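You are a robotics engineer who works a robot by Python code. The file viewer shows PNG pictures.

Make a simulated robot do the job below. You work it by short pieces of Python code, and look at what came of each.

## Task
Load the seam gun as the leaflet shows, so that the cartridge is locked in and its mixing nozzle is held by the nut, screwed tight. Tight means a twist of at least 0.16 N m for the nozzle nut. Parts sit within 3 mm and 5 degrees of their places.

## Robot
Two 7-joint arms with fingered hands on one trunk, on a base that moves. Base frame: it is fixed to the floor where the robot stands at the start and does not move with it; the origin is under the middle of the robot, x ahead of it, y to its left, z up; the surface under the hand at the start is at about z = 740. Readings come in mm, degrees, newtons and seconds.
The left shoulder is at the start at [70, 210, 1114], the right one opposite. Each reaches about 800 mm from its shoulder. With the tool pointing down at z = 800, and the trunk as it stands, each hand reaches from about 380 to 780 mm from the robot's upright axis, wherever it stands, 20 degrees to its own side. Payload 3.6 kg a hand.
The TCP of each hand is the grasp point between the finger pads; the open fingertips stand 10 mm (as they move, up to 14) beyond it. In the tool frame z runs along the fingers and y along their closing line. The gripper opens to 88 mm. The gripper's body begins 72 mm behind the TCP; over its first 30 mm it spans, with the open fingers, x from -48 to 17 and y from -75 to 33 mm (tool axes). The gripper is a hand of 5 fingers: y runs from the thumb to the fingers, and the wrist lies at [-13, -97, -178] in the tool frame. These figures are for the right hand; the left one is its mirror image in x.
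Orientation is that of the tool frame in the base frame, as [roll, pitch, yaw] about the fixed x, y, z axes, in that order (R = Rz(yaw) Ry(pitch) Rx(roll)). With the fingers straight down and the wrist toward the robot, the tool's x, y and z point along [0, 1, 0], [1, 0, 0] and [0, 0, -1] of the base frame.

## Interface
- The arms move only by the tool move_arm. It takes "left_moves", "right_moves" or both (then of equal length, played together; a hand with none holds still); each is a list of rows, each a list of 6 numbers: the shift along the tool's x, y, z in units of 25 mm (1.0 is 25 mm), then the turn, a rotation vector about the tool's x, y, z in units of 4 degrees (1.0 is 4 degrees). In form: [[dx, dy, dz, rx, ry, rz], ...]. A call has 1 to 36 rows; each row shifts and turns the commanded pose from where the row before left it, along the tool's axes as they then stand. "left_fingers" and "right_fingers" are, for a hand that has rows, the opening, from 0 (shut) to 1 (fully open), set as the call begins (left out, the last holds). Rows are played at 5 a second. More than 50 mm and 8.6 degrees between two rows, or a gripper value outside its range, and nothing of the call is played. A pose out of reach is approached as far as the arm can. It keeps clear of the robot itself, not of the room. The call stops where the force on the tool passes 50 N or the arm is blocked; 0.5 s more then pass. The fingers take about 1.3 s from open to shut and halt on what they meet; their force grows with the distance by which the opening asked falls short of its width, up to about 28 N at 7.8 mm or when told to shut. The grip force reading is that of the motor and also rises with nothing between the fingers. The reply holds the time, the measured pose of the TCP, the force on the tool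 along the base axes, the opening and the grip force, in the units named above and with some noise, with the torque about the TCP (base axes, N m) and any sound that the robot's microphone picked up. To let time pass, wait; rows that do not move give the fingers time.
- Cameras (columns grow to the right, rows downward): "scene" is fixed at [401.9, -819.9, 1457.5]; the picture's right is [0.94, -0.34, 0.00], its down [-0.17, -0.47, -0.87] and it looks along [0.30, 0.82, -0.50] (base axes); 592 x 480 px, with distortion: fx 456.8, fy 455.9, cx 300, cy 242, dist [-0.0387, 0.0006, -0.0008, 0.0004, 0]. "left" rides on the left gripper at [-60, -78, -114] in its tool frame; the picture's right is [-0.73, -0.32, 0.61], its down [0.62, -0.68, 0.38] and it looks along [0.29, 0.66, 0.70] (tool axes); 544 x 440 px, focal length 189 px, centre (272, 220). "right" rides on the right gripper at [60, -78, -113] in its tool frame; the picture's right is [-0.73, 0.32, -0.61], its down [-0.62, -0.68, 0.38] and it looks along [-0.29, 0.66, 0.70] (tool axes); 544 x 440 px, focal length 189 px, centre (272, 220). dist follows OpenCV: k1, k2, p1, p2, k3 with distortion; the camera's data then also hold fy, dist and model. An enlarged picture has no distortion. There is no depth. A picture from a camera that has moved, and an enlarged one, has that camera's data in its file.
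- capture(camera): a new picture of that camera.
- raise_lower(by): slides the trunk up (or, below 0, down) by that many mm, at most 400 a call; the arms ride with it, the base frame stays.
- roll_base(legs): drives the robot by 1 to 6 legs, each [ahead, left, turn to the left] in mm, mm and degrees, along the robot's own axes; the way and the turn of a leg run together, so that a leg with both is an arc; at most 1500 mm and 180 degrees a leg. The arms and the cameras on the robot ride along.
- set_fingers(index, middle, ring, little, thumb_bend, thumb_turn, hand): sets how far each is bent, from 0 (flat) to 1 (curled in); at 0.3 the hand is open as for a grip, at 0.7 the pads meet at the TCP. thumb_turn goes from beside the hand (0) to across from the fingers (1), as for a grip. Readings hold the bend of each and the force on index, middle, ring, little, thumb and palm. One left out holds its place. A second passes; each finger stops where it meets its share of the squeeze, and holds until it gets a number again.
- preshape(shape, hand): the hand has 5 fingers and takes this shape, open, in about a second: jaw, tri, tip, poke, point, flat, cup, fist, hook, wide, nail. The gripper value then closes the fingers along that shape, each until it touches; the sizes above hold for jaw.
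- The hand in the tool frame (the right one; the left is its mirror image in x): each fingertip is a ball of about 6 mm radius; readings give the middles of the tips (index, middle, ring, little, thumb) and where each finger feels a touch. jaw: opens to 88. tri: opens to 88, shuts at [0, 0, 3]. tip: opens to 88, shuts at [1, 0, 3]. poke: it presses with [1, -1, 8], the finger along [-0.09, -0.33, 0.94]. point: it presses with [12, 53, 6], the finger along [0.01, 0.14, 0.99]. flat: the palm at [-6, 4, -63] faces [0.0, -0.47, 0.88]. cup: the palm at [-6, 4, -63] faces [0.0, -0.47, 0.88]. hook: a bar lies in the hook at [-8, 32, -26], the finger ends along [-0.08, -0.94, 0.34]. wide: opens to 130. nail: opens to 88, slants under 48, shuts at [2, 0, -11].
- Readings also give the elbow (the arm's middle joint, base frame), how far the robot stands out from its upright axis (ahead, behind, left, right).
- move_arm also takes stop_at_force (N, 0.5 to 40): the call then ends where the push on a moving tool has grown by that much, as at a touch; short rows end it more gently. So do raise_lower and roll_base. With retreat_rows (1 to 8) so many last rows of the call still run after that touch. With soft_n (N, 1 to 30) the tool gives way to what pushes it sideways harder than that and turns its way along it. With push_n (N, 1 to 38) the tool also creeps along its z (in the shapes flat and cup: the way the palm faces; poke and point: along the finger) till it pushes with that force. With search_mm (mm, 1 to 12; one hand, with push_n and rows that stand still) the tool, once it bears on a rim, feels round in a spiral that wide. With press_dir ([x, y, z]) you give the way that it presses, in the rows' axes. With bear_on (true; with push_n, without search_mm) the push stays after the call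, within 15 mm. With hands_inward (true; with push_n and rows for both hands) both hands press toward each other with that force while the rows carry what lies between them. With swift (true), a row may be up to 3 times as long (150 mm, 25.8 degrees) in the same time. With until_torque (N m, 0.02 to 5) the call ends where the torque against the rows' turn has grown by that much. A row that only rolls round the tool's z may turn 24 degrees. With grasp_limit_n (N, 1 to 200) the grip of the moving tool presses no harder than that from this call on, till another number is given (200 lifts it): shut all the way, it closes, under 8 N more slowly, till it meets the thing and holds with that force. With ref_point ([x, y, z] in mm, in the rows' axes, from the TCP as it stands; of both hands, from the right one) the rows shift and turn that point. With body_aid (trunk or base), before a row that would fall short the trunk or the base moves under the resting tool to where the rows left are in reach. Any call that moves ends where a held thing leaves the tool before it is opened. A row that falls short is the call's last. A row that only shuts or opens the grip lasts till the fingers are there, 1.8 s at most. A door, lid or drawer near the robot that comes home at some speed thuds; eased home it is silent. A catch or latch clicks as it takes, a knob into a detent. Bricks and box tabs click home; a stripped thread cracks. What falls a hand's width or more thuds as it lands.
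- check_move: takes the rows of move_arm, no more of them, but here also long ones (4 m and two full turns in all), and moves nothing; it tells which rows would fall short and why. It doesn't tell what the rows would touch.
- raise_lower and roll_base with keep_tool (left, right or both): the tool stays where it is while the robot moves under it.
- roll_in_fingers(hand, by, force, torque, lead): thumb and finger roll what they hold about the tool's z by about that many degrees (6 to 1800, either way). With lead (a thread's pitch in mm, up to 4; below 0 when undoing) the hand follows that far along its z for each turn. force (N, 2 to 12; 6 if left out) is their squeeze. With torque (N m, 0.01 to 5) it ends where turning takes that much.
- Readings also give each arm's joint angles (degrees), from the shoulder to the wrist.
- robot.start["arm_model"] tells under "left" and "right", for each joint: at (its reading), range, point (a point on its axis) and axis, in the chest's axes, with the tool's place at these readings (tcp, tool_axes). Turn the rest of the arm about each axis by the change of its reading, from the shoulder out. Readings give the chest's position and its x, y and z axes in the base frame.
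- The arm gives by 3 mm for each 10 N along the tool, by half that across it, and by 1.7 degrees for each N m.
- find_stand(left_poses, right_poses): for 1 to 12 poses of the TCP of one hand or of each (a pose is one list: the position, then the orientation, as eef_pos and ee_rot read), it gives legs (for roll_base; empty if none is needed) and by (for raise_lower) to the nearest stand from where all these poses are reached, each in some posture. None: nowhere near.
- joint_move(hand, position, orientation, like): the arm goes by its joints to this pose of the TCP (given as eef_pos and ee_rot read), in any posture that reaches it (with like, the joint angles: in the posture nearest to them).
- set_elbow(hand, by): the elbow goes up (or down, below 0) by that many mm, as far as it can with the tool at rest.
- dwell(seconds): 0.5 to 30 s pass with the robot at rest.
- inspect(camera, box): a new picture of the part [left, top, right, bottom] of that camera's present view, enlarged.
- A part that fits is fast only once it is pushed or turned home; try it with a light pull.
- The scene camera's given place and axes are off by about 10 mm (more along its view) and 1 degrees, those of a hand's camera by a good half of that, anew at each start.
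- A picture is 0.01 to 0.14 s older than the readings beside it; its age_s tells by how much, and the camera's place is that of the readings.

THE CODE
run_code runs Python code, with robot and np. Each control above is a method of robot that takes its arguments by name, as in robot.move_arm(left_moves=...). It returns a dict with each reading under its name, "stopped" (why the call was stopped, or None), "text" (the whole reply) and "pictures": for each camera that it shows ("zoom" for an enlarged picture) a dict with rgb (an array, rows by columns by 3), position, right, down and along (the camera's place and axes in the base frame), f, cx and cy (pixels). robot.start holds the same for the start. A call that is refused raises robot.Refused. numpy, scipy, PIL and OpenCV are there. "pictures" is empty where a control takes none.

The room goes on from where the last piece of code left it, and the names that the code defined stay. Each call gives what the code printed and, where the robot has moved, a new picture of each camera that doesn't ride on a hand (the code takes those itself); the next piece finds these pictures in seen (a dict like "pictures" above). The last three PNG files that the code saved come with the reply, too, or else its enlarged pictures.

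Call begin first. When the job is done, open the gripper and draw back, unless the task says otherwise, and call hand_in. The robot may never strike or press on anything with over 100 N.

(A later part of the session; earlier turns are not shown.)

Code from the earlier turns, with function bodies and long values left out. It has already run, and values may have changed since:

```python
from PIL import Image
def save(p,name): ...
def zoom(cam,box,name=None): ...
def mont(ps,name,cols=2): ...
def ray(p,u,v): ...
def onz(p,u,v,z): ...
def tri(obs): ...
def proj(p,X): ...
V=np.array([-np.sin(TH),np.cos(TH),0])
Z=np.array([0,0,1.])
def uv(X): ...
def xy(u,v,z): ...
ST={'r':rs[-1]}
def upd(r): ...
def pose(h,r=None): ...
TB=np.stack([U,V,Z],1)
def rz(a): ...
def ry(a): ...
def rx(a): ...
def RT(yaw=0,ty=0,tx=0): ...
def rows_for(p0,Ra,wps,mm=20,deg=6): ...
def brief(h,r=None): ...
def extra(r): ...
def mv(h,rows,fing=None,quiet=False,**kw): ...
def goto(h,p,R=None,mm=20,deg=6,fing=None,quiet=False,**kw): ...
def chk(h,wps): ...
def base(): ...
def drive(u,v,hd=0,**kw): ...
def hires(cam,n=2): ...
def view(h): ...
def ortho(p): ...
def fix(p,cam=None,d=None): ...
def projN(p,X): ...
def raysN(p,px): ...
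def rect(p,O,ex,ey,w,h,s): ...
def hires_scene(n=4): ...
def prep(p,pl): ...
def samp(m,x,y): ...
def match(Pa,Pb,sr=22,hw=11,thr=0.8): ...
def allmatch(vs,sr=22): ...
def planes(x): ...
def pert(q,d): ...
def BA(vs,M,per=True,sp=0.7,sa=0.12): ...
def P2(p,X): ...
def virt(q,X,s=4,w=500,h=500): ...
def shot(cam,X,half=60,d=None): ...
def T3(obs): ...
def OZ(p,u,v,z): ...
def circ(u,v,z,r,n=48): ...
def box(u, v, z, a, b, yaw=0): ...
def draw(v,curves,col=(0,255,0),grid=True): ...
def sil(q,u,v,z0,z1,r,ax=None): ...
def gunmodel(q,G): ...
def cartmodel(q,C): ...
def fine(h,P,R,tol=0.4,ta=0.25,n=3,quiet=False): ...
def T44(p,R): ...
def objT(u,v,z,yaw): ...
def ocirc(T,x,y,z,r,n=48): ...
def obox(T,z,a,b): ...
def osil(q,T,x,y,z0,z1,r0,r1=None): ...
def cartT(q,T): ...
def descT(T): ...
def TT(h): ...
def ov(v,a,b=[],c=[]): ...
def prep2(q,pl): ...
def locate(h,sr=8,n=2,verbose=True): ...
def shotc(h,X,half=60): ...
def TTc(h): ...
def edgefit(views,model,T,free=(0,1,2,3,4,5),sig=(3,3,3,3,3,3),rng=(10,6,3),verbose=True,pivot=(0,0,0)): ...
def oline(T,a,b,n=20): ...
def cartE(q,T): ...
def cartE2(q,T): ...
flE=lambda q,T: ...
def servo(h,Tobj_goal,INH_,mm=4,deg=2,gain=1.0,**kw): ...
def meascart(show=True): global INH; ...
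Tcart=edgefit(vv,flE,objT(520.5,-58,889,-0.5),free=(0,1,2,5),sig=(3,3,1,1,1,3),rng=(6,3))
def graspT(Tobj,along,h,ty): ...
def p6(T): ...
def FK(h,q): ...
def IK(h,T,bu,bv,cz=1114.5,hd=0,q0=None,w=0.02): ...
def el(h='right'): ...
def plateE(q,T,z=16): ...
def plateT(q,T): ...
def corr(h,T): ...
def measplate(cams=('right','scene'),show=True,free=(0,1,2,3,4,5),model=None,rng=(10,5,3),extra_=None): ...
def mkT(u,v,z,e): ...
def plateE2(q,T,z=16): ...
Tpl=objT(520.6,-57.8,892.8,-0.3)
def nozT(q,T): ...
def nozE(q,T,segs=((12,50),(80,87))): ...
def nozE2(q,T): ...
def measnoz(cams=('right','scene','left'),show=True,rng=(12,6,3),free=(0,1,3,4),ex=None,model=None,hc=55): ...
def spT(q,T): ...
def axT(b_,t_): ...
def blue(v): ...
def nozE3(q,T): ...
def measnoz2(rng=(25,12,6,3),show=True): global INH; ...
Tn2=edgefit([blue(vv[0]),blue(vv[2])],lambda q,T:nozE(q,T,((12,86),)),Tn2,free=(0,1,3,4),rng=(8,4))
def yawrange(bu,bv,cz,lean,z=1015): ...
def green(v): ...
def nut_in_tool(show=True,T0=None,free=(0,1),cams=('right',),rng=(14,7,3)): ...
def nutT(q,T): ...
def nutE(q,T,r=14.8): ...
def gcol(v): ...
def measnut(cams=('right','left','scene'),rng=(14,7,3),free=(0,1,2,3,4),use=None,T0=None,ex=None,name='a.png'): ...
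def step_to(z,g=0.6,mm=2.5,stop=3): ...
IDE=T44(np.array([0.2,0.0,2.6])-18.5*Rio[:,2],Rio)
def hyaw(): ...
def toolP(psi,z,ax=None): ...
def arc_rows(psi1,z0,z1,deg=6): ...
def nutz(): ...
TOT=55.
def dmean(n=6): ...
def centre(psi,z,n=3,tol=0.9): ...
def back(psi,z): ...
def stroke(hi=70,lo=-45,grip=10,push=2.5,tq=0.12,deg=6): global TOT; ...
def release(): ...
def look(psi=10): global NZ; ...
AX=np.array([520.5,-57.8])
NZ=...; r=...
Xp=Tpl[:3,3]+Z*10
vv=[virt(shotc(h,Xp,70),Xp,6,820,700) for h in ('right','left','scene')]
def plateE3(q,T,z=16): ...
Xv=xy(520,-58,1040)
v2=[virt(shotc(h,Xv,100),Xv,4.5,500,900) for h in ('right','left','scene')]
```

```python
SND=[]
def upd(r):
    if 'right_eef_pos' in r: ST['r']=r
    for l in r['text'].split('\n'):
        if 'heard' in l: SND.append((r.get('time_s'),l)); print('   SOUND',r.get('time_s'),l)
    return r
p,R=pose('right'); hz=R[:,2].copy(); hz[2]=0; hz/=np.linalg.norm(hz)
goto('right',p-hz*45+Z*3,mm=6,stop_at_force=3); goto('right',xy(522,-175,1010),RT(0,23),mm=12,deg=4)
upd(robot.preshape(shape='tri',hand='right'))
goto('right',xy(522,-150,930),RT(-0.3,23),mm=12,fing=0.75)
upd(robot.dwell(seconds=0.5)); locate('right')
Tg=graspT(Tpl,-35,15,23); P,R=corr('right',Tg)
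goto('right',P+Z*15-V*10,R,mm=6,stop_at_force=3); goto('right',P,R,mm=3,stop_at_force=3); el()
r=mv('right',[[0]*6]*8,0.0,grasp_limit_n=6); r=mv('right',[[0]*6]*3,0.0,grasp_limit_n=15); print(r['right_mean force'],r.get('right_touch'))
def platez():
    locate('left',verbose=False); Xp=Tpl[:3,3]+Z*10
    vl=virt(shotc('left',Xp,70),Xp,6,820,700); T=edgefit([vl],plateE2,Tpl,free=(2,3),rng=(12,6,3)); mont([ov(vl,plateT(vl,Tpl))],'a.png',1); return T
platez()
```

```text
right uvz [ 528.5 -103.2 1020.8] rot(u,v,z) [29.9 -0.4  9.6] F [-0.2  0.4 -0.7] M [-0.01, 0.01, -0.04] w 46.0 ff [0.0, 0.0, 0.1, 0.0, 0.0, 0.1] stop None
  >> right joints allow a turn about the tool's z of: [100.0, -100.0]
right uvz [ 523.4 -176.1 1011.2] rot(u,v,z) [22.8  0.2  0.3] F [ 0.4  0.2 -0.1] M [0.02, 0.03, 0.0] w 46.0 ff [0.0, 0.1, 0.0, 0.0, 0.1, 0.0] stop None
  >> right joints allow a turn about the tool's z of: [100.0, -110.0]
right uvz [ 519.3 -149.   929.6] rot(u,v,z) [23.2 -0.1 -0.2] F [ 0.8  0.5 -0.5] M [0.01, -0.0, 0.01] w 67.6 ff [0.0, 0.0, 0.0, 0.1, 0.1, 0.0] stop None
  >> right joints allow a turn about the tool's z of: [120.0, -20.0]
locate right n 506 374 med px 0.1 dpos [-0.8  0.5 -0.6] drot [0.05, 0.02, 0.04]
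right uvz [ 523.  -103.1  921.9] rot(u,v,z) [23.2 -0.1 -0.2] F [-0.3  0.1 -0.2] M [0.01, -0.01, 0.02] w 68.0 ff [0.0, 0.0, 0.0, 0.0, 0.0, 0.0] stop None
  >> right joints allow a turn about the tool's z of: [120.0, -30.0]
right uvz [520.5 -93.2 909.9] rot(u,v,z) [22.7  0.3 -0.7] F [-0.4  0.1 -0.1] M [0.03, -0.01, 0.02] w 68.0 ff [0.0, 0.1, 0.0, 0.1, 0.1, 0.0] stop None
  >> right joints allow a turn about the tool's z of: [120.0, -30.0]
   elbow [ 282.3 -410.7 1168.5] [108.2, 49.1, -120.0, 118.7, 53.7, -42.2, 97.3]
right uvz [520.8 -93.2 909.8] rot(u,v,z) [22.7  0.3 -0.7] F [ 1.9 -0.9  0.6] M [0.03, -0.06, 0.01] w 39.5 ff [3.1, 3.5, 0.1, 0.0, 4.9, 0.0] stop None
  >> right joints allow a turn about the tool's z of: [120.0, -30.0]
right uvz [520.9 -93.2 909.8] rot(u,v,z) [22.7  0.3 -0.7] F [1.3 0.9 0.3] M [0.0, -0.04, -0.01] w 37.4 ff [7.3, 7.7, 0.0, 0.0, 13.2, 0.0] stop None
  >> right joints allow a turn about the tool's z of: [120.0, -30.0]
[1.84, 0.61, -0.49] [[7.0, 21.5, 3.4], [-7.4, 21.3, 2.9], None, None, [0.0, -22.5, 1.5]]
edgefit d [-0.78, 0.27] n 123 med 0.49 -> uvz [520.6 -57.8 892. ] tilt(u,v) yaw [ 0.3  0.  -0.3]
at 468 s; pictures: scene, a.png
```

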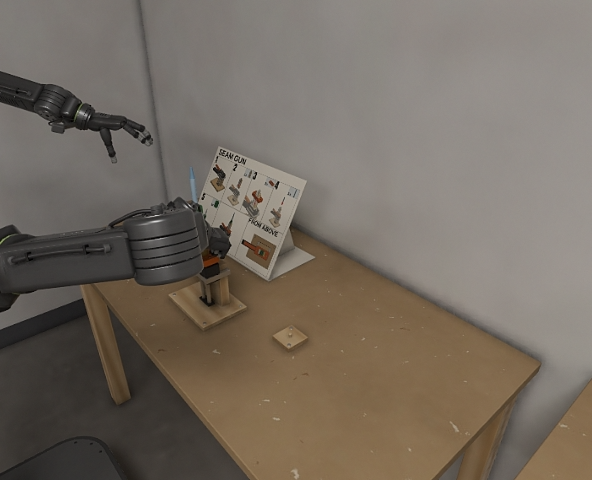

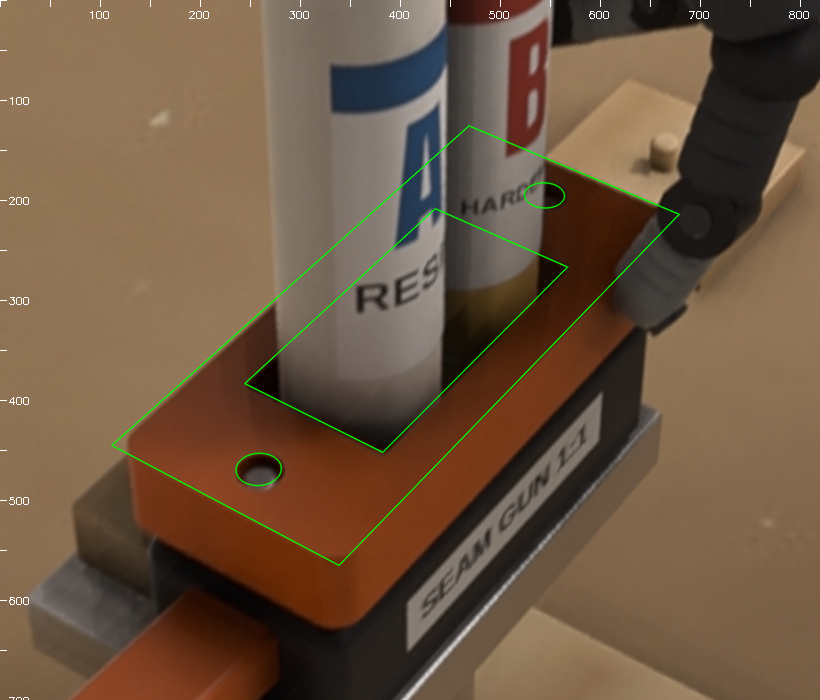

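```python
p,R=pose('right'); dn=[float(a) for a in R.T@(-Z)]; up=[-a for a in dn]
r=goto('right',p+Z*5,mm=0.7,stop_at_force=3.5)
r=upd(robot.dwell(seconds=0.5)); print('pull',r['right_mean force'],uv(pose('right')[0]-p)); platez()
r=mv('right',[[0]*6]*14,push_n=10,press_dir=dn); print('push',r.get('right_mean force'),uv(pose('right')[0]-p)); platez()
```

```text
right uvz [519.8 -92.3 913.1] rot(u,v,z) [22.7  0.3 -0.6] F [ 0.3  1.9 -1.1] M [-0.04, 0.01, 0.01] w 36.5 ff [7.0, 7.4, 0.1, 0.1, 14.7, 0.0] stop stopped in row 8 (right hand): the force on the tool changed by as much as was asked; the commanded pose now lies on the row's line, as far along as the tool got
  >> right joints allow a turn about the tool's z of: [120.0, -30.0] | stopped in row 8 (right hand): the force on the tool changed by as much as was asked; the commanded pose now lies on the row's line, as far along as the tool got
pull [-1.69, 2.32, -0.74] [-0.8  1.   3.3]
edgefit d [2.0, -2.36] n 120 med 0.55 -> uvz [520.6 -57.8 894.8] tilt(u,v) yaw [-2.4  0.  -0.3]
   SOUND 474.1 heard: snap
right uvz [521.3 -93.1 909. ] rot(u,v,z) [22.9  0.1 -0.7] F [ 0.5 -0.8 10.3] M [0.04, -0.04, 0.01] w 36.8 ff [7.8, 8.1, 0.0, 0.1, 15.3, 0.0] stop None
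  >> right joints allow a turn about the tool's z of: [120.0, -30.0] | heard: snap
push [-0.08, 0.57, 8.75] [ 0.4  0.2 -0.8]
edgefit d [-0.58, 0.61] n 122 med 0.45 -> uvz [520.6 -57.8 892.2] tilt(u,v) yaw [ 0.6  0.  -0.3]
at 474 s; pictures: scene, a.png
```

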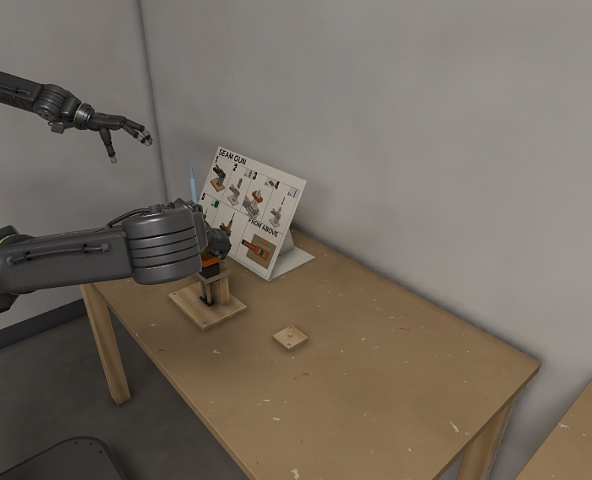

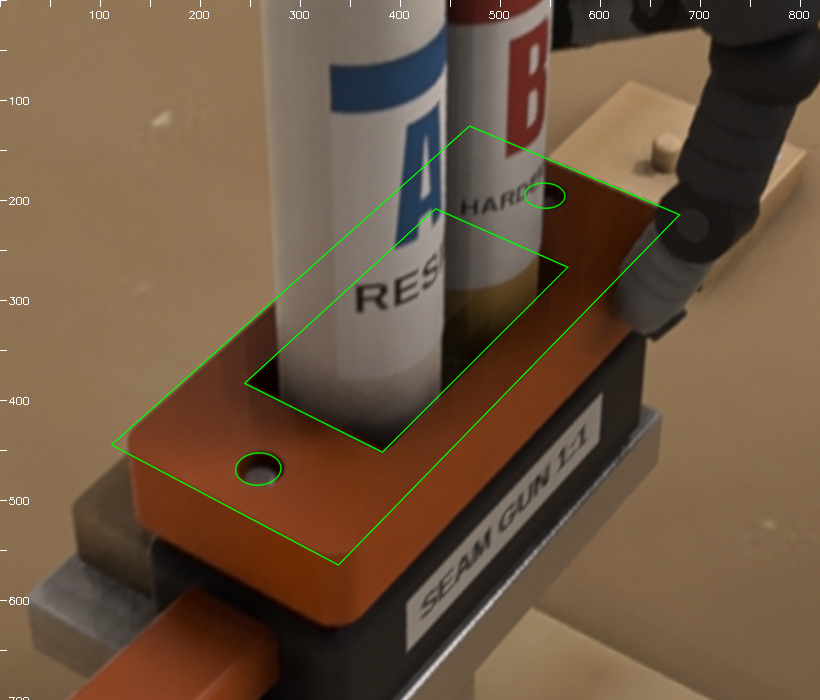

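```python
p,R=pose('right')
for i in range(3):
    r=goto('right',pose('right')[0]+Z*2.5,mm=0.6,stop_at_force=4,quiet=True); r=upd(robot.dwell(seconds=0.5)); print(r['right_mean force'],uv(pose('right')[0]-p))
    if r['right_mean force'][2]<-1.5: break
platez()
r=mv('right',[[0]*6]*6,push_n=3,press_dir=dn)
mv('right',[[0]*6]*6,0.75)
p,R=pose('right'); goto('right',p+Z*25-V*15,mm=6,stop_at_force=4); goto('right',xy(522,-165,1015),RT(5,30),mm=12)
upd(robot.preshape(shape='tip',hand='right')); mv('right',[[0]*6]*4,0.53)
P,R=toolP(5,NZ); goto('right',P-V*25,R,mm=10); goto('right',P,R,mm=4,stop_at_force=3); el()
upd(robot.dwell(seconds=0.5))
T,vv=measnut(use=2,T0=objT(AX[0],AX[1],NZ,0),ex=lambda v:nozT(v,Tn2),rng=(8,4,3),free=(0,1,2))
```

```text
[-0.86, 2.61, 3.69] [ 0.4 -0.1 -0.3]
[-1.43, 1.78, -0.46] [-0.6 -1.6 -0.9]
STOP stopped in row 5 (right hand): the force on the tool changed by as much as was asked; the commanded pose now lies on the row's line, as far along as the tool got
[0.16, 2.53, -1.18] [-0.7 -1.3 -0.7]
edgefit d [-0.26, 0.19] n 123 med 0.47 -> uvz [520.6 -57.8 892.5] tilt(u,v) yaw [ 0.2  0.  -0.3]
right uvz [520.4 -94.7 907.6] rot(u,v,z) [22.6  0.2 -0.6] F [0.9 2.7 3.4] M [0.04, 0.0, 0.01] w 36.2 ff [7.2, 8.0, 0.0, 0.0, 14.1, 0.0] stop None
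  >> right joints allow a turn about the tool's z of: [120.0, -30.0]
right uvz [520.9 -94.2 908.7] rot(u,v,z) [22.6  0.3 -0.6] F [-0.2  0.2  0. ] M [0.01, 0.01, -0.02] w 67.8 ff [0.0, 0.0, 0.1, 0.0, 0.0, 0.0] stop None
  >> right joints allow a turn about the tool's z of: [120.0, -30.0]
right uvz [ 519.1 -109.2  932.9] rot(u,v,z) [22.6  0.4 -0.7] F [ 0.3  0.3 -0.3] M [0.02, 0.02, 0.01] w 67.8 ff [0.0, 0.0, 0.1, 0.2, 0.0, 0.1] stop None
  >> right joints allow a turn about the tool's z of: [120.0, -20.0]
right uvz [ 523.7 -166.4 1014.2] rot(u,v,z) [30.1 -0.3  5.3] F [1.1 1.4 0.4] M [-0.0, -0.01, -0.02] w 67.8 ff [0.1, 0.0, 0.0, 0.1, 0.0, 0.0] stop None
  >> right joints allow a turn about the tool's z of: [100.0, -100.0]
right uvz [ 523.7 -166.4 1014.1] rot(u,v,z) [30.  -0.3  5.2] F [ 0.4 -0.1 -0.4] M [0.04, -0.01, 0.0] w 45.5 ff [0.0, 0.1, 0.1, 0.0, 0.0, 0.0] stop None
  >> right joints allow a turn about the tool's z of: [100.0, -100.0]
right uvz [ 520.4  -82.3 1019.6] rot(u,v,z) [29.6  0.3  4.7] F [-0.9 -0.1  0.5] M [0.01, 0.02, 0.01] w 45.7 ff [0.0, 0.1, 0.0, 0.1, 0.0, 0.1] stop None
  >> right joints allow a turn about the tool's z of: [110.0, -110.0]
right uvz [ 521.9  -59.9 1019.6] rot(u,v,z) [30.1  0.   5.3] F [-0.1 -0.7  0.2] M [0.03, 0.03, 0.02] w 45.7 ff [0.0, 0.1, 0.0, 0.0, 0.1, 0.0] stop None
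  >> right joints allow a turn about the tool's z of: [110.0, -20.0]
   elbow [ 268.  -405.8 1216.6] [121.6, 47.7, -117.3, 115.1, 81.9, -37.6, 80.1]
edgefit d [0.28, 0.16, 0.23] n 159 med 0.64 -> uvz [520.8 -57.6 998.7] tilt(u,v) yaw [0. 0. 0.]
at 495 s; pictures: scene, a.png
```

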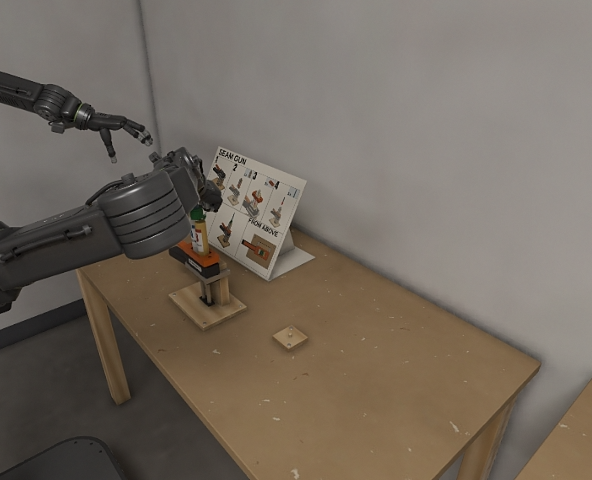

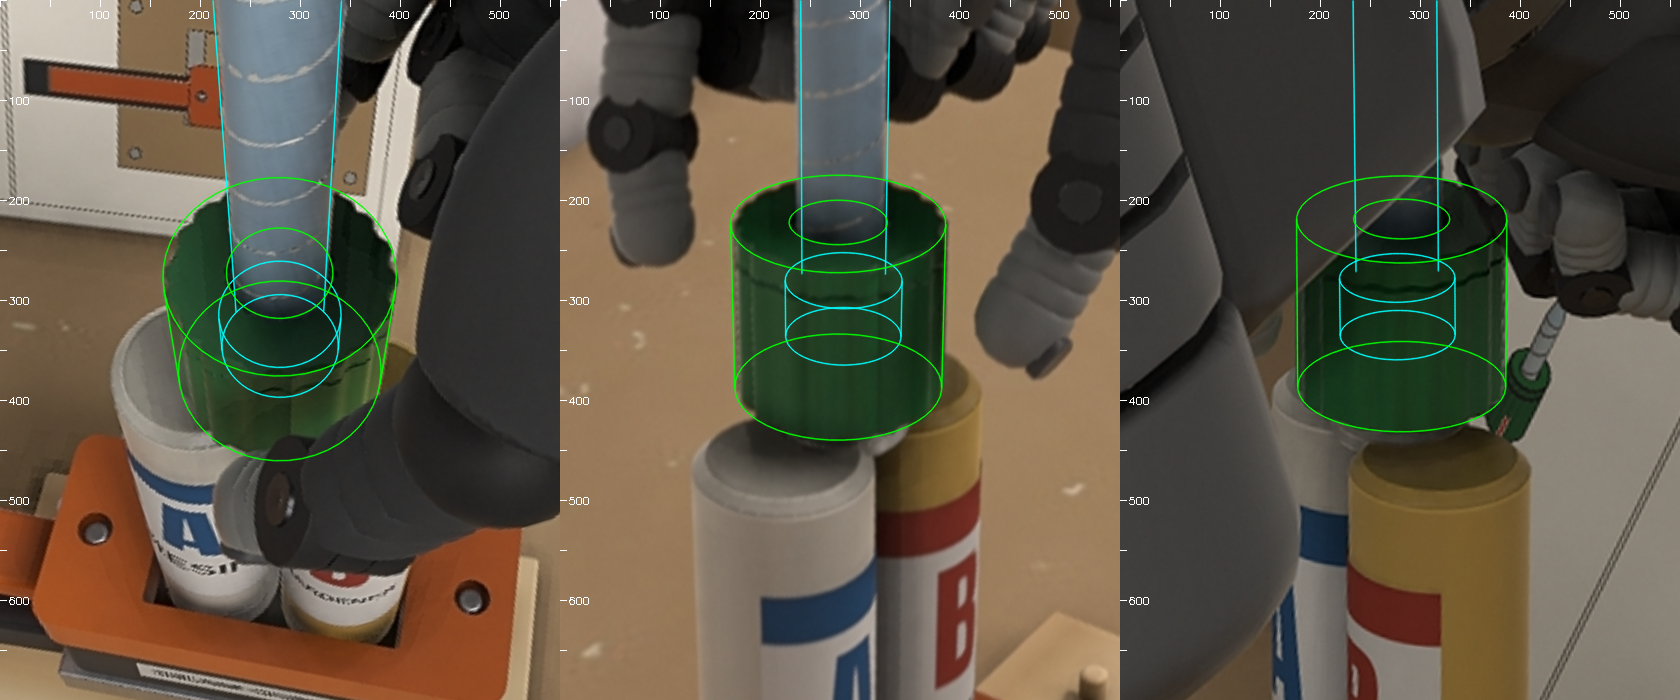

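```python
AX=np.array([520.6,-57.7]); NZ=998.5
RP=[0.2,0.0,2.6]
def turn_rows(a,deg=3,shift=None):
    R=pose('right')[1]; n=int(np.ceil(abs(a)/deg)); w=R.T@Z*a/n/4
    s=np.zeros(3) if shift is None else shift
    rows=[]; 
    for k in range(n):
        Rk=rz(a*k/n)@R; m=min(n,3); rows.append([float(x) for x in list(Rk.T@s/25/m*(k<m))+list(w)])
    return rows
def Fm(r): return TB.T@np.array(r.get('right_mean force',r['right_wrist_force']))
def cerr(): return uv((TTc('right')@IDE)[:3,3])-[AX[0],AX[1],NZ]
def regrip(hi=62,grip=8):
    back(hi+9,NZ); locate('right',verbose=False)
    e=cerr(); mv('right',turn_rows(-5,2.5,-xy(*e)*0.8)+[[0]*6]*2,quiet=True,ref_point=RP)
    for i in range(3):
        e=cerr()
        if np.linalg.norm(e)<0.8: break
        mv('right',turn_rows(-2,2,-xy(*e)*0.7)+[[0]*6]*2,quiet=True,ref_point=RP)
    r=mv('right',[[0]*6]*6,0.0,grasp_limit_n=min(grip,5),quiet=True)
    if grip>5: r=mv('right',[[0]*6]*3,0.0,grasp_limit_n=grip,quiet=True)
    print('regrip yaw %.0f'%hyaw(),'err',cerr(),'F',Fm(r),'ff',r['right_finger forces'][0],r['right_finger forces'][4])
regrip()
for i in range(3):
    dn=[float(a) for a in pose('right')[1].T@(-Z)]; a0=hyaw()
    r=mv('right',turn_rows(-18,3)+[[0]*6]*3,quiet=True,ref_point=RP,soft_n=1,until_torque=0.12); TOT+=a0-hyaw()
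    print('yaw %.1f'%hyaw(),'err',cerr(),'F',Fm(r),'Mz',r['right_moment'][2],descT(TTc('right')@IDE).split('yaw')[1],r['stopped'])
    if r['stopped'] or np.linalg.norm(Fm(r))>3: break
```

```text
regrip yaw 60 err [-0.2 -0.5  0.4] F [-0.1 -0.9  0. ] ff 7.1 7.8
yaw 41.8 err [-0.2  0.   0.4] F [-0.9 -0.6  0.1] Mz 0.02  [-0.  -0.5 41.7] None
yaw 23.8 err [0.1 1.6 0.7] F [-0.2 -0.3  0.2] Mz 0.02  [-0.3 -0.3 23.7] None
yaw 5.8 err [-0.1  1.4  0.7] F [ 0.4 -0.6 -0.1] Mz 0.02  [-0.4 -0.3  5.7] None
at 510 s; pictures: scene, 1313_zoom.png, 1314_zoom.png, 1315_zoom.png
```

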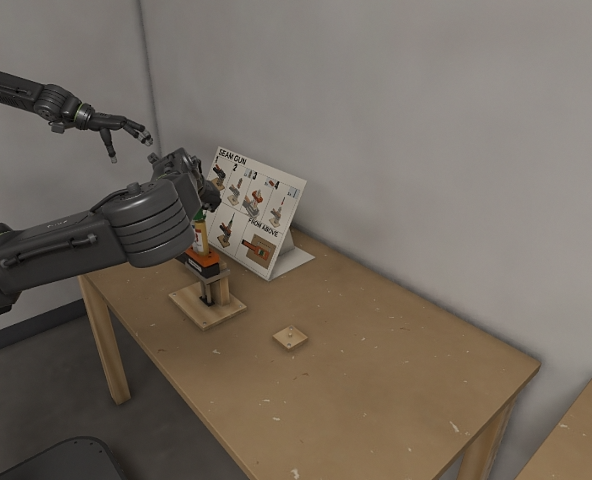

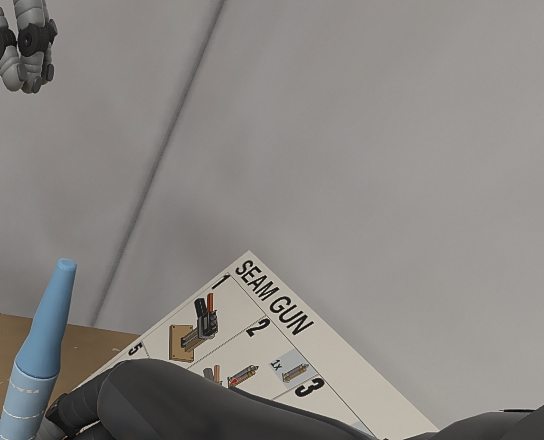

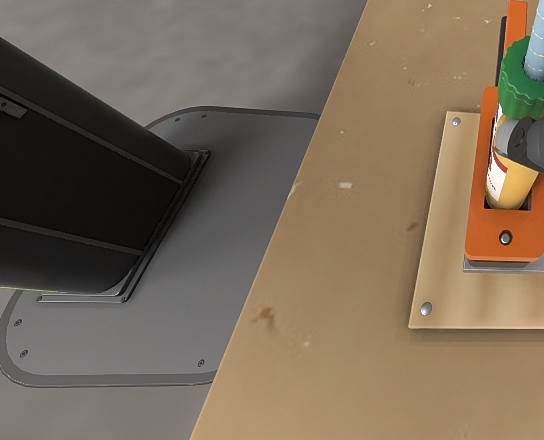

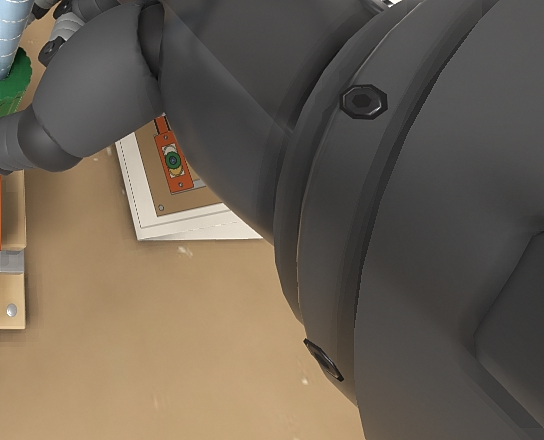

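```python
def soft_turn(lo=-30,seg=18,tq=0.12):
    global TOT,NZ
    out=[]; n0=len(SND); why=None
    while hyaw()>lo+4:
        a0=hyaw(); r=mv('right',turn_rows(-min(seg,a0-lo),3)+[[0]*6]*2,quiet=True,ref_point=RP,soft_n=1,until_torque=tq); d=a0-hyaw(); TOT+=d; NZ-=2.1*d/360
        F=Fm(r); out.append('%.0f:(%.1f %.1f %.1f|%.2f)'%(hyaw(),*F,r['right_moment'][2]))
        if r['stopped']: why=r['stopped']; break
        if len(SND)>n0: why='sound'; break
        if np.linalg.norm(F)>3: why='force'; break
        if r['right_moment'][2]>0.12: why='torque'; break
    print('  ',' '.join(out),'tot %.0f'%TOT,why); return why
why=soft_turn()
for k in range(3):
    if why: break
    release(); regrip(); why=soft_turn()
if not why:
    release(); back(10,NZ); upd(robot.dwell(seconds=0.5))
    T,vv=measnut(use=2,T0=objT(AX[0],AX[1],NZ,0),ex=lambda v:nozT(v,Tn2),rng=(8,4,3),free=(0,1,2)); print(NZ)
else: Image.new('RGB',(8,8)).save('a.png')
```

```text
-12:(0.8 -1.2 0.1|0.00) -30:(0.1 -0.6 0.2|0.03) tot 1064 None
regrip yaw 66 err [0.2 0.6 0.6] F [0.1 0.3 0.6] ff 8.5 8.1
   48:(0.3 0.6 0.2|0.03) 30:(0.3 0.6 0.1|0.01) 12:(0.2 -0.3 0.0|0.04) -6:(0.7 -0.5 0.6|0.03) -24:(0.4 -0.5 0.1|-0.01) -30:(0.5 -1.4 0.0|0.04) tot 1160 None
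regrip yaw 60 err [ 0.3  0.6 -0.7] F [ 1.1  1.6 -0.1] ff 8.6 7.2
   42:(0.8 0.2 0.5|0.00) 24:(0.5 -0.1 0.2|0.02) 6:(0.2 -0.6 0.2|-0.01) -12:(0.3 -0.7 -0.4|0.07) -30:(0.4 -0.8 -0.3|0.03) tot 1250 None
regrip yaw 66 err [-0.7  0.2 -0.1] F [-0.1 -0.   0.1] ff 7.6 7.7
   48:(-0.6 0.3 0.3|0.03) 30:(0.0 0.8 -0.0|0.01) 12:(0.1 0.1 0.1|0.00) -7:(0.1 0.1 -0.1|0.05) -24:(-0.2 -0.3 0.2|0.04) -30:(0.4 -0.2 -0.1|0.07) tot 1346 None
edgefit d [0.18, 0.12, -0.02] n 159 med 0.61 -> uvz [520.8 -57.6 996.6] tilt(u,v) yaw [0. 0. 0.]
996.6537279582855
at 578 s; pictures: scene, a.png
```

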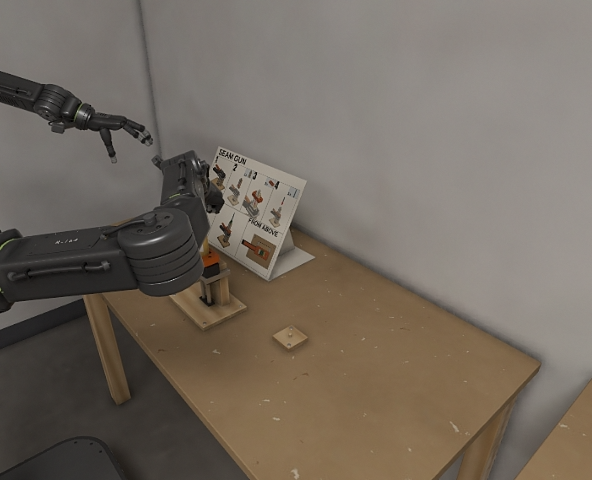

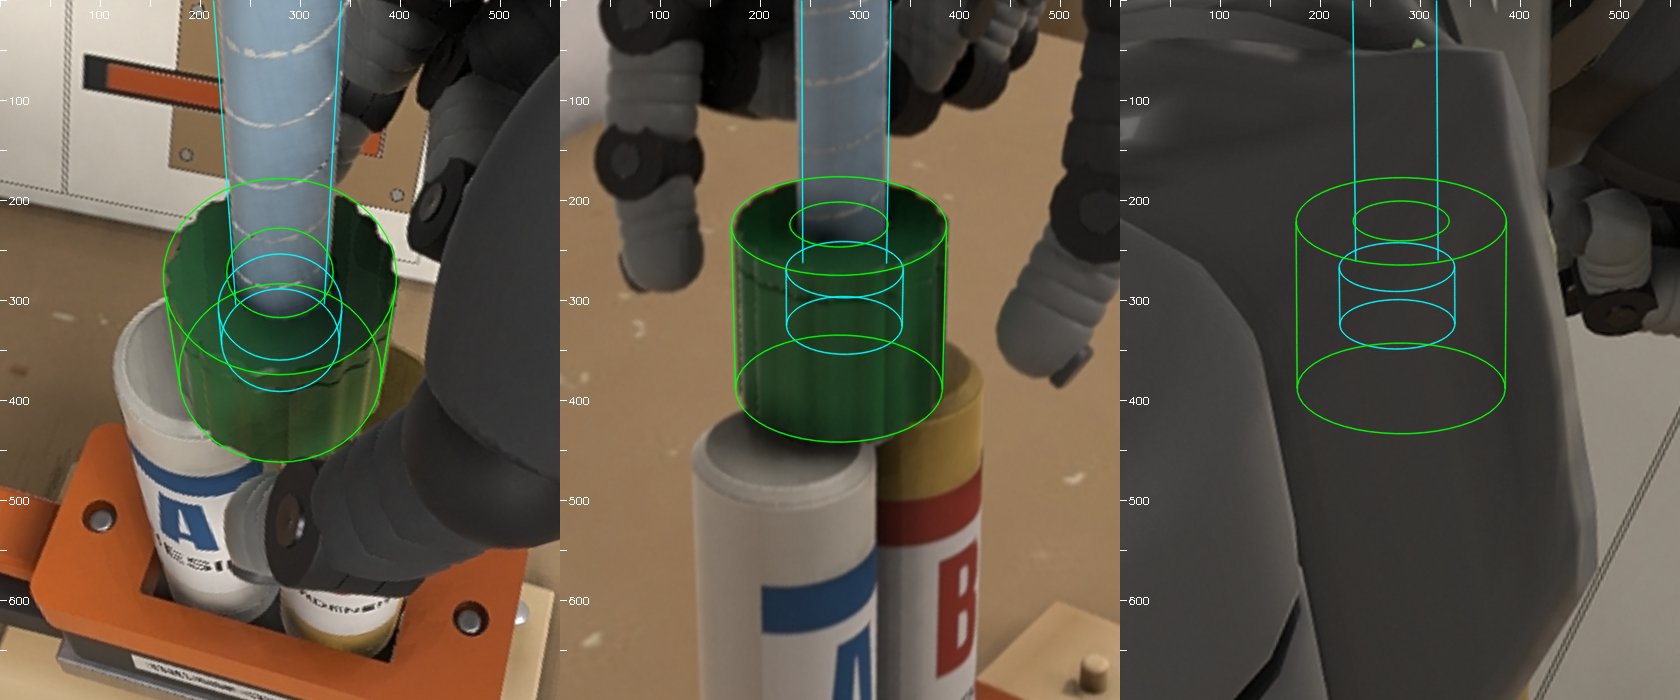

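```python
why=None
for k in range(5):
    regrip(grip=10); why=soft_turn(tq=0.10)
    if why: break
    release()
if not why:
    back(10,NZ); upd(robot.dwell(seconds=0.5))
    T,vv=measnut(use=2,T0=objT(AX[0],AX[1],NZ,0),ex=lambda v:nozT(v,Tn2),rng=(8,4,3),free=(0,1,2)); print(NZ)
else:
    M,F=dmean(); print('M',np.round(M,3).tolist(),'F',F,'yaw',hyaw(),'NZ',NZ)
    T,vv=measnut(use=2,T0=objT(AX[0],AX[1],NZ,0),ex=lambda v:nozT(v,Tn2),rng=(8,4,3),free=(0,1,2))
```

```text
regrip yaw 60 err [-0.2 -0.3 -0.6] F [-0.  -0.1  0. ] ff 9.5 9.5
   42:(1.2 -0.9 -0.4|0.02) 24:(0.4 -1.2 0.0|0.05) 6:(-0.4 -1.4 0.3|0.05) -12:(-0.4 -0.8 -0.1|0.01) -30:(-0.9 -1.6 -0.2|0.04) tot 1435 None
regrip yaw 60 err [-0.2  0.5 -0.3] F [ 0.   0.3 -0.4] ff 9.9 9.9
   42:(0.6 -1.4 -0.1|0.10) tot 1453 stopped in row 7 (right hand): the torque grew by the amount asked; the commanded pose is now the measured one
M [0.017, -0.017, 0.14] F [ 0.6 -0.3 -0. ] yaw 42.34999897190913 NZ 996.0251862860657
edgefit d [-0.9, -0.11, 0.25] n 162 med 0.8 -> uvz [519.7 -57.8 996.3] tilt(u,v) yaw [0. 0. 0.]
at 612 s; pictures: scene, a.png
```

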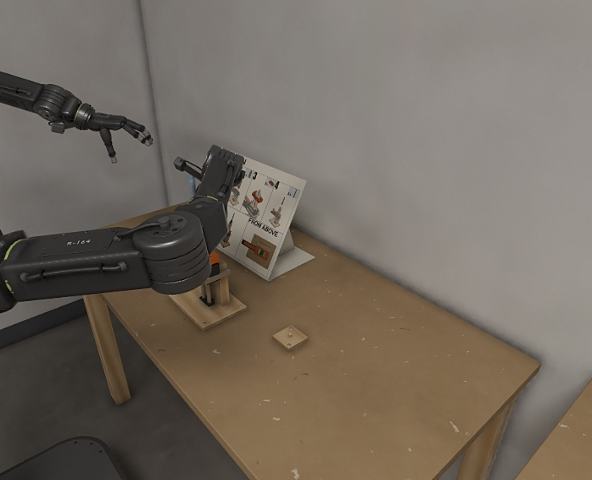

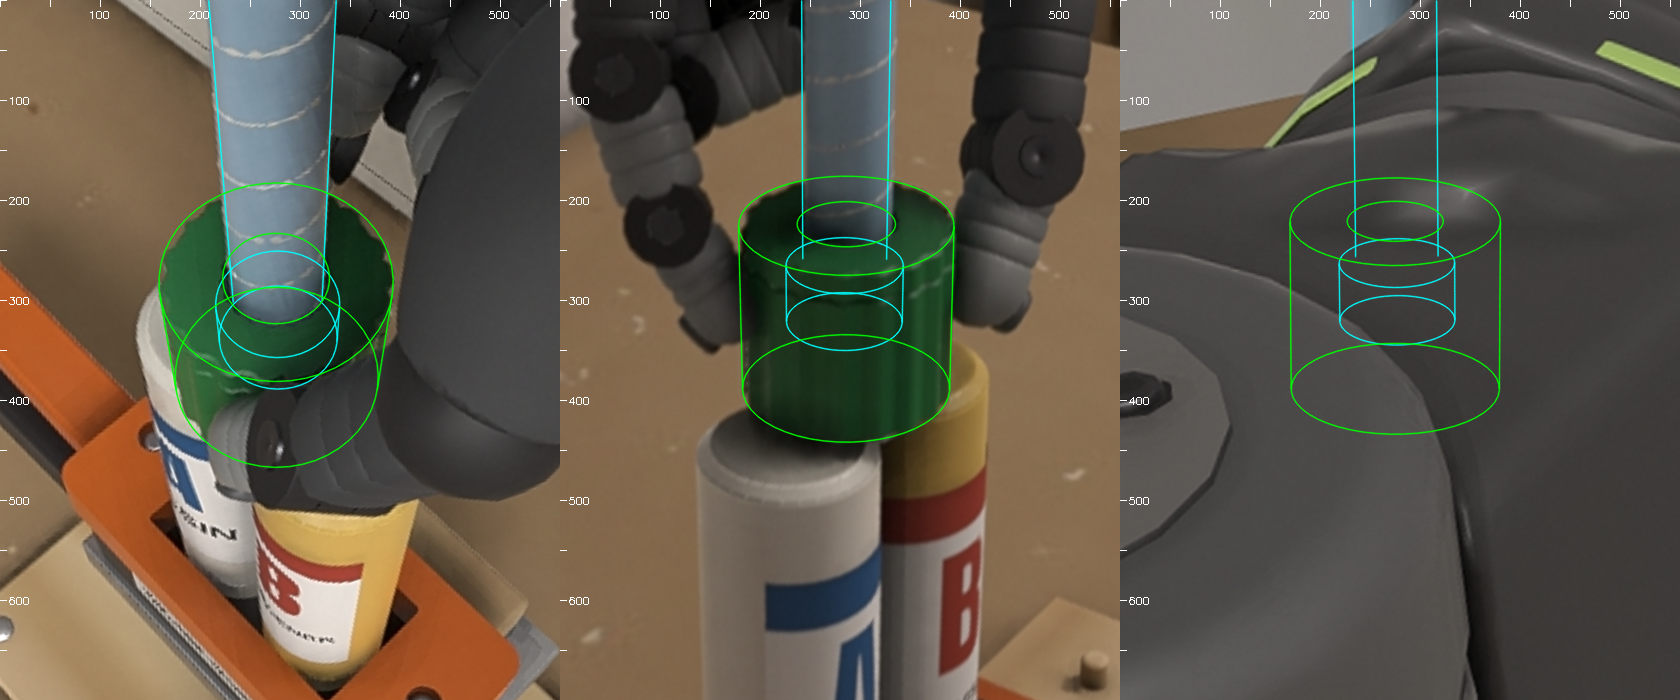

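```python
r=mv('right',[[0]*6]*3,0.0,grasp_limit_n=16,quiet=True); M,F=dmean(4); print('M',np.round(M,3).tolist(),'F',F,r['right_finger forces'],r.get('right_touch'))
n0=len(SND)
for i in range(12):
    sh=xy(F[0],F[1],0)*0.3 if np.hypot(F[0],F[1])>1.0 else None
    r=mv('right',turn_rows(-2,1,sh)+[[0]*6],quiet=True,ref_point=RP,until_torque=0.12)
    M,F=dmean(5); r=ST['r']; print('yaw %.1f'%hyaw(),'Mz %.3f'%M[2],'F',F,r['right_finger forces'][0],r['right_finger forces'][4],[r['right_fingertips'][k] for k in (0,4)])
    if M[2]>0.21 or len(SND)>n0 or np.linalg.norm(F)>3: break
M,F=dmean(10); print('held M',np.round(M,3).tolist(),'F',F)
T,vv=measnut(use=2,T0=objT(AX[0],AX[1],NZ,0),ex=lambda v:[],rng=(8,4,3),free=(0,1,2))
```

```text
M [0.013, -0.002, 0.135] F [ 1.  -0.7  0.1] [16.3, 0.0, 0.0, 0.0, 16.1, 0.0] [[0.2, 11.8, 3.9], None, None, None, [1.3, -16.5, 2.9]]
   SOUND 618.5 heard: pop
yaw 40.7 Mz 0.166 F [ 1.1 -1.6 -0.1] 17.1 16.9 [[0.5, 15.2, 3.7], [1.1, -19.9, 1.9]]
held M [0.034, -0.031, 0.163] F [ 0.8 -0.2  0.1]
edgefit d [-0.87, 0.87, 0.25] n 120 med 1.0 -> uvz [519.7 -56.8 996.3] tilt(u,v) yaw [0. 0. 0.]
at 624 s; pictures: scene, a.png
```

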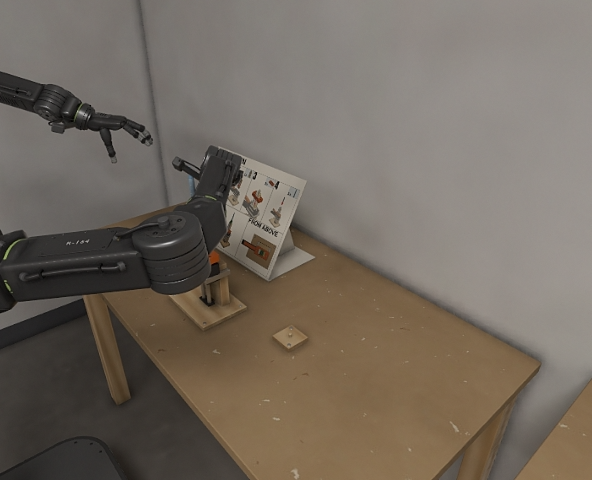

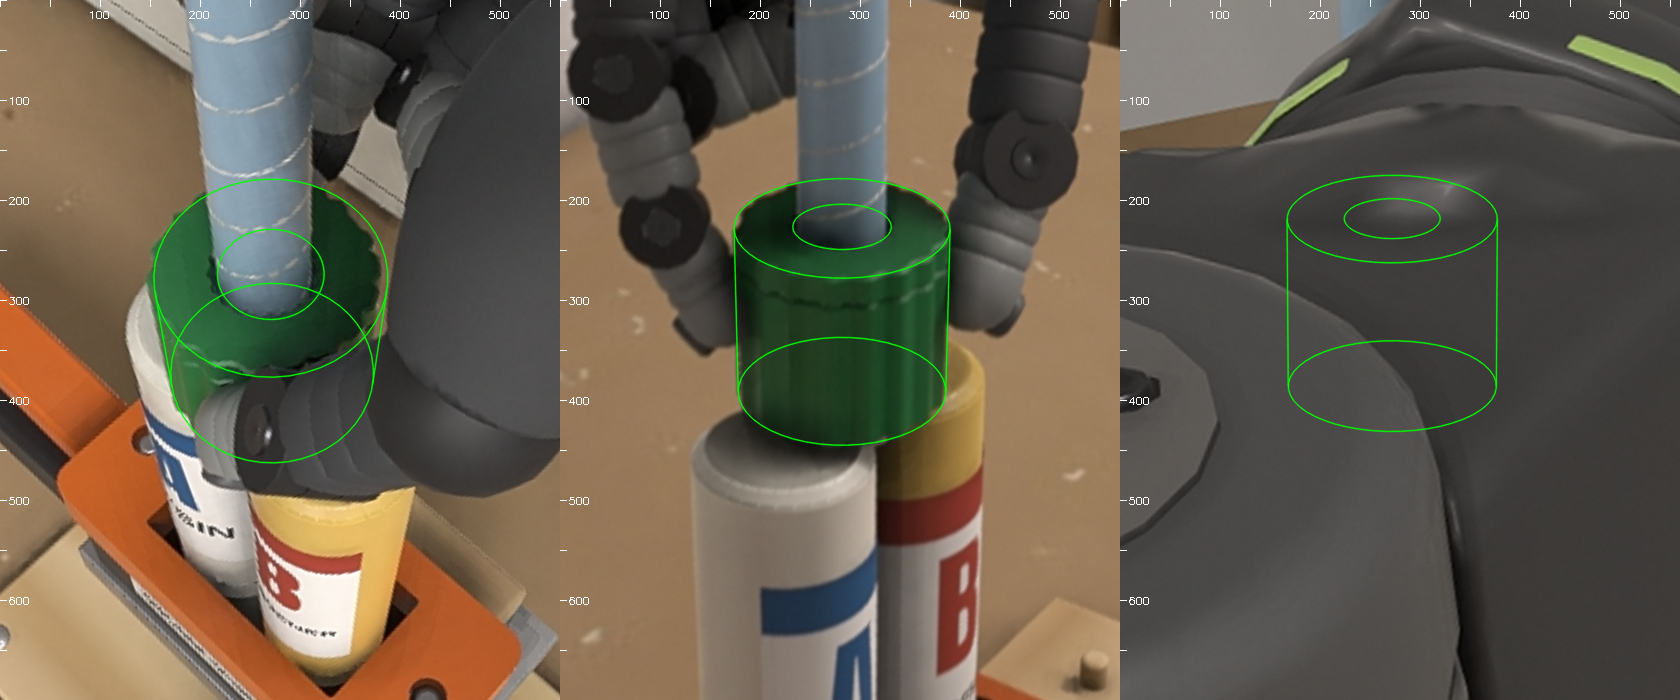

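```python
release(); back(50,NZ); brief('right')
r=upd(robot.preshape(shape='poke',hand='left')); print(r['left_fingertips'])
tipL=np.array(r['left_fingertips'][0])
RLp=RT(-15,-38); Pc=xy(520.6,-57.8+36,908.7+6)
def Lpose(c): return corr('left',T44(c-RLp@tipL,RLp))
wp=[(xy(510,110,1030),RT(-20,-25,-8)),Lpose(Pc+V*40+Z*45),Lpose(Pc+V*5+Z*14),Lpose(Pc)]
t=chk('left',wp); print(t)
if t.startswith('every'):
    goto('left',*wp[0],mm=20,deg=5); goto('left',*wp[1],mm=12,deg=4); el('left')
    upd(robot.dwell(seconds=0.5)); locate('left',sr=10)
    goto('left',*Lpose(Pc+V*3+Z*12),mm=5,stop_at_force=3); upd(robot.dwell(seconds=0.5)); locate('left')
    print('tip',uv((TTc('left')@np.append(ST['r']['left_fingertips'][0],1))[:3]))
    Xp=xy(520,-30,960); locate('right',verbose=False)
    mont([virt(shotc(h,Xp,110),Xp,3.2,600,700) for h in ('right','left','scene')],'a.png',3)
```

```text
right uvz [ 521.7  -58.7 1017.5] rot(u,v,z) [30.1 -0.1 49.7] F [ 0.6  0.2 -0.2] M [0.0, 0.0, 0.01] w 46.8 ff [0.0, 0.1, 0.1, 0.0, 0.0, 0.0] stop None
[[-1.9, 4.0, 4.5], [7.4, -2.4, -37.1], [20.8, -5.4, -41.1], [32.3, -5.9, -46.2], [-8.8, 1.3, -31.8]]
left hand would fall short: row 3, 4 (row 3: joint 1, 2 at its end (1 is at the shoulder); short by 19.0 mm and 0.0 degrees; another posture of the arm reaches the last pose; with body_aid the robot looks for a place from which the rows are in reach)
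left fingertips at the last pose, as now bent (base frame): [[494.0, 164.0, 915.0], [484.0, 195.0, 941.0], [480.0, 208.0, 936.0], [478.0, 220.0, 933.0], [490.0, 180.0, 947.0]]
at 629 s; pictures: scene
```

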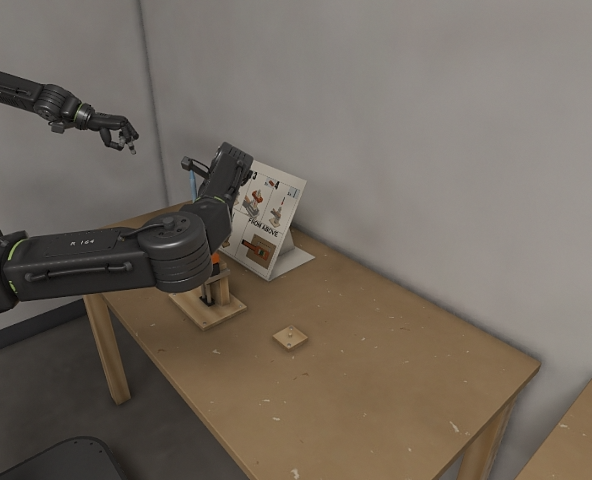

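```python
el('left'); b=base()[0]
for yaw in (-45,-30,-15,0):
  for lean in (25,38):
    RLp=RT(yaw,-lean)
    wp=[(xy(510,110,1030),RT(-25,-20,-8)),Lpose(Pc+V*40+Z*45),Lpose(Pc+V*5+Z*14),Lpose(Pc-Z*5)]
    q,e,m,elb=IK('left',T44(*Lpose(Pc)),b[0],b[1],1112,q0=[90,50,-100,110,60,-50,80])
    print(yaw,lean,chk('left',wp).split('\n')[0][:130],'| other: err %.1f m %.0f'%(e,m),q.round(),elb.round())
```

```text
elbow [ 133.   460.2 1298.8] [-11.1, 127.8, 23.4, 129.6, 83.7, -15.5, 45.1]
-45 25 left hand would fall short: row 2, 3, 4 (row 2: joint 1, 2 at its end (1 is at the shoulder); short by 8.0 mm and 2.0 degrees; ano | other: err 0.0 m 32 [ 81.  29. -85.  89.  95. -49.  19.] [ 343.  352. 1072.]
-45 38 left hand would fall short: row 2, 3, 4 (row 2: joint 1, 2 at its end (1 is at the shoulder); short by 11.0 mm and 3.0 degrees; an | other: err 0.0 m 29 [ 73.  28. -76.  83. 107. -52.  10.] [ 337.  351. 1039.]
-30 25 left hand would fall short: row 3, 4 (row 3: joint 1, 2 at its end (1 is at the shoulder); short by 38.0 mm and 0.0 degrees; anoth | other: err 0.0 m 34 [ 82.  31. -87.  98.  76. -47.  48.] [ 338.  364. 1076.]
-30 38 left hand would fall short: row 3, 4 (row 3: joint 1, 2 at its end (1 is at the shoulder); short by 33.0 mm and 0.0 degrees; anoth | other: err 0.0 m 37 [ 72.  33. -77.  95.  86. -44.  39.] [ 325.  373. 1036.]
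-15 25 left hand would fall short: row 3, 4 (row 3: joint 1, 2 at its end (1 is at the shoulder); short by 35.0 mm and 0.0 degrees; anoth | other: err 0.0 m 31 [ 86.  31. -92. 105.  59. -50.  78.] [ 340.  364. 1092.]
-15 38 left hand would fall short: row 3, 4 (row 3: joint 1, 2 at its end (1 is at the shoulder); short by 19.0 mm and 0.0 degrees; anoth | other: err 0.0 m 37 [ 73.  35. -80. 105.  61. -44.  72.] [ 320.  383. 1039.]
0 25 left hand would fall short: row 3, 4 (row 3: joint 1, 2 at its end (1 is at the shoulder); short by 47.0 mm and 0.0 degrees; anoth | other: err 0.0 m 24 [  94.   28. -101.  109.   50.  -57.  105.] [ 348.  348. 1125.]
0 38 left hand would fall short: row 3, 4 (row 3: joint 1, 2 at its end (1 is at the shoulder); short by 24.0 mm and 0.0 degrees; anoth | other: err 0.0 m 29 [ 77.  35. -86. 112.  42. -52. 103.] [ 326.  379. 1053.]
at 629 s; pictures: scene
```

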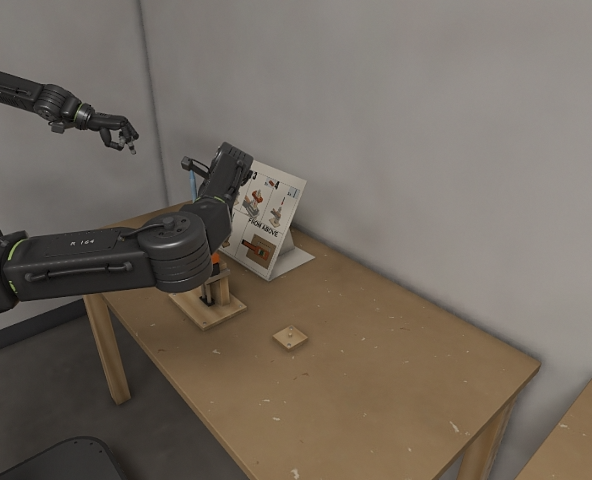

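```python
RLp=RT(-20,-38)
wp=[(xy(480,520,1160),RT(-10,-10,-10))]; t=chk('left',wp); print(t.split('\n')[0])
Tj=T44(xy(520,470,1150),RT(-15,-25))
q,e,m,elb=IK('left',Tj,b[0],b[1],1112,q0=[100,60,-80,110,70,-50,70]); print(q,e,m,elb)
if t.startswith('every') and q[1]<88:
    goto('left',*wp[0],mm=30,deg=6); el('left')
    pp=p6(Tj)
    r=upd(robot.joint_move(hand='left',position=pp[:3],orientation=pp[3:],like=[float(a) for a in q])); brief('left'); extra(r); el('left')
    wp=[(xy(510,150,1030),RLp),Lpose(Pc+V*40+Z*45),Lpose(Pc+V*5+Z*14),Lpose(Pc-Z*5)]
    print(chk('left',wp))
```

```text
every row is in reach
[ 136.3   63.9 -124.9   56.3  136.8  -81.   -15.7] 0.3016154070038481 1.4210854715202004e-14 [ 183.6  493.8 1214.6]
left uvz [ 479.9  517.4 1160. ] rot(u,v,z) [-10.1  -9.7  -8.5] F [0.2 0.3 0.1] M [-0.01, 0.01, 0.03] w 0.0 ff [0.0, 0.1, 0.1, 0.0, 0.0, 0.1] stop None
  >> left joints allow a turn about the tool's z of: [30.0, -100.0]
   elbow [  95.9  519.2 1202.5] [2.2, 105.8, 16.8, 78.5, 123.3, -67.9, -12.8]
left uvz [ 520.6  470.5 1150.2] rot(u,v,z) [-25.   -0.1 -15.3] F [-0.1 -0.9 -0.4] M [-0.01, -0.02, 0.01] w 0.0 ff [0.0, 0.0, 0.0, 0.0, 0.1, 0.0] stop None
   elbow [ 183.6  495.2 1213.2] [139.8, 65.3, -127.3, 58.4, 136.6, -81.3, -15.4]
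every row is in reach
left fingertips at the last pose, as now bent (base frame): [[493.0, 166.0, 911.0], [489.0, 198.0, 937.0], [486.0, 213.0, 934.0], [485.0, 225.0, 933.0], [489.0, 186.0, 941.0]]
at 636 s; pictures: scene
```

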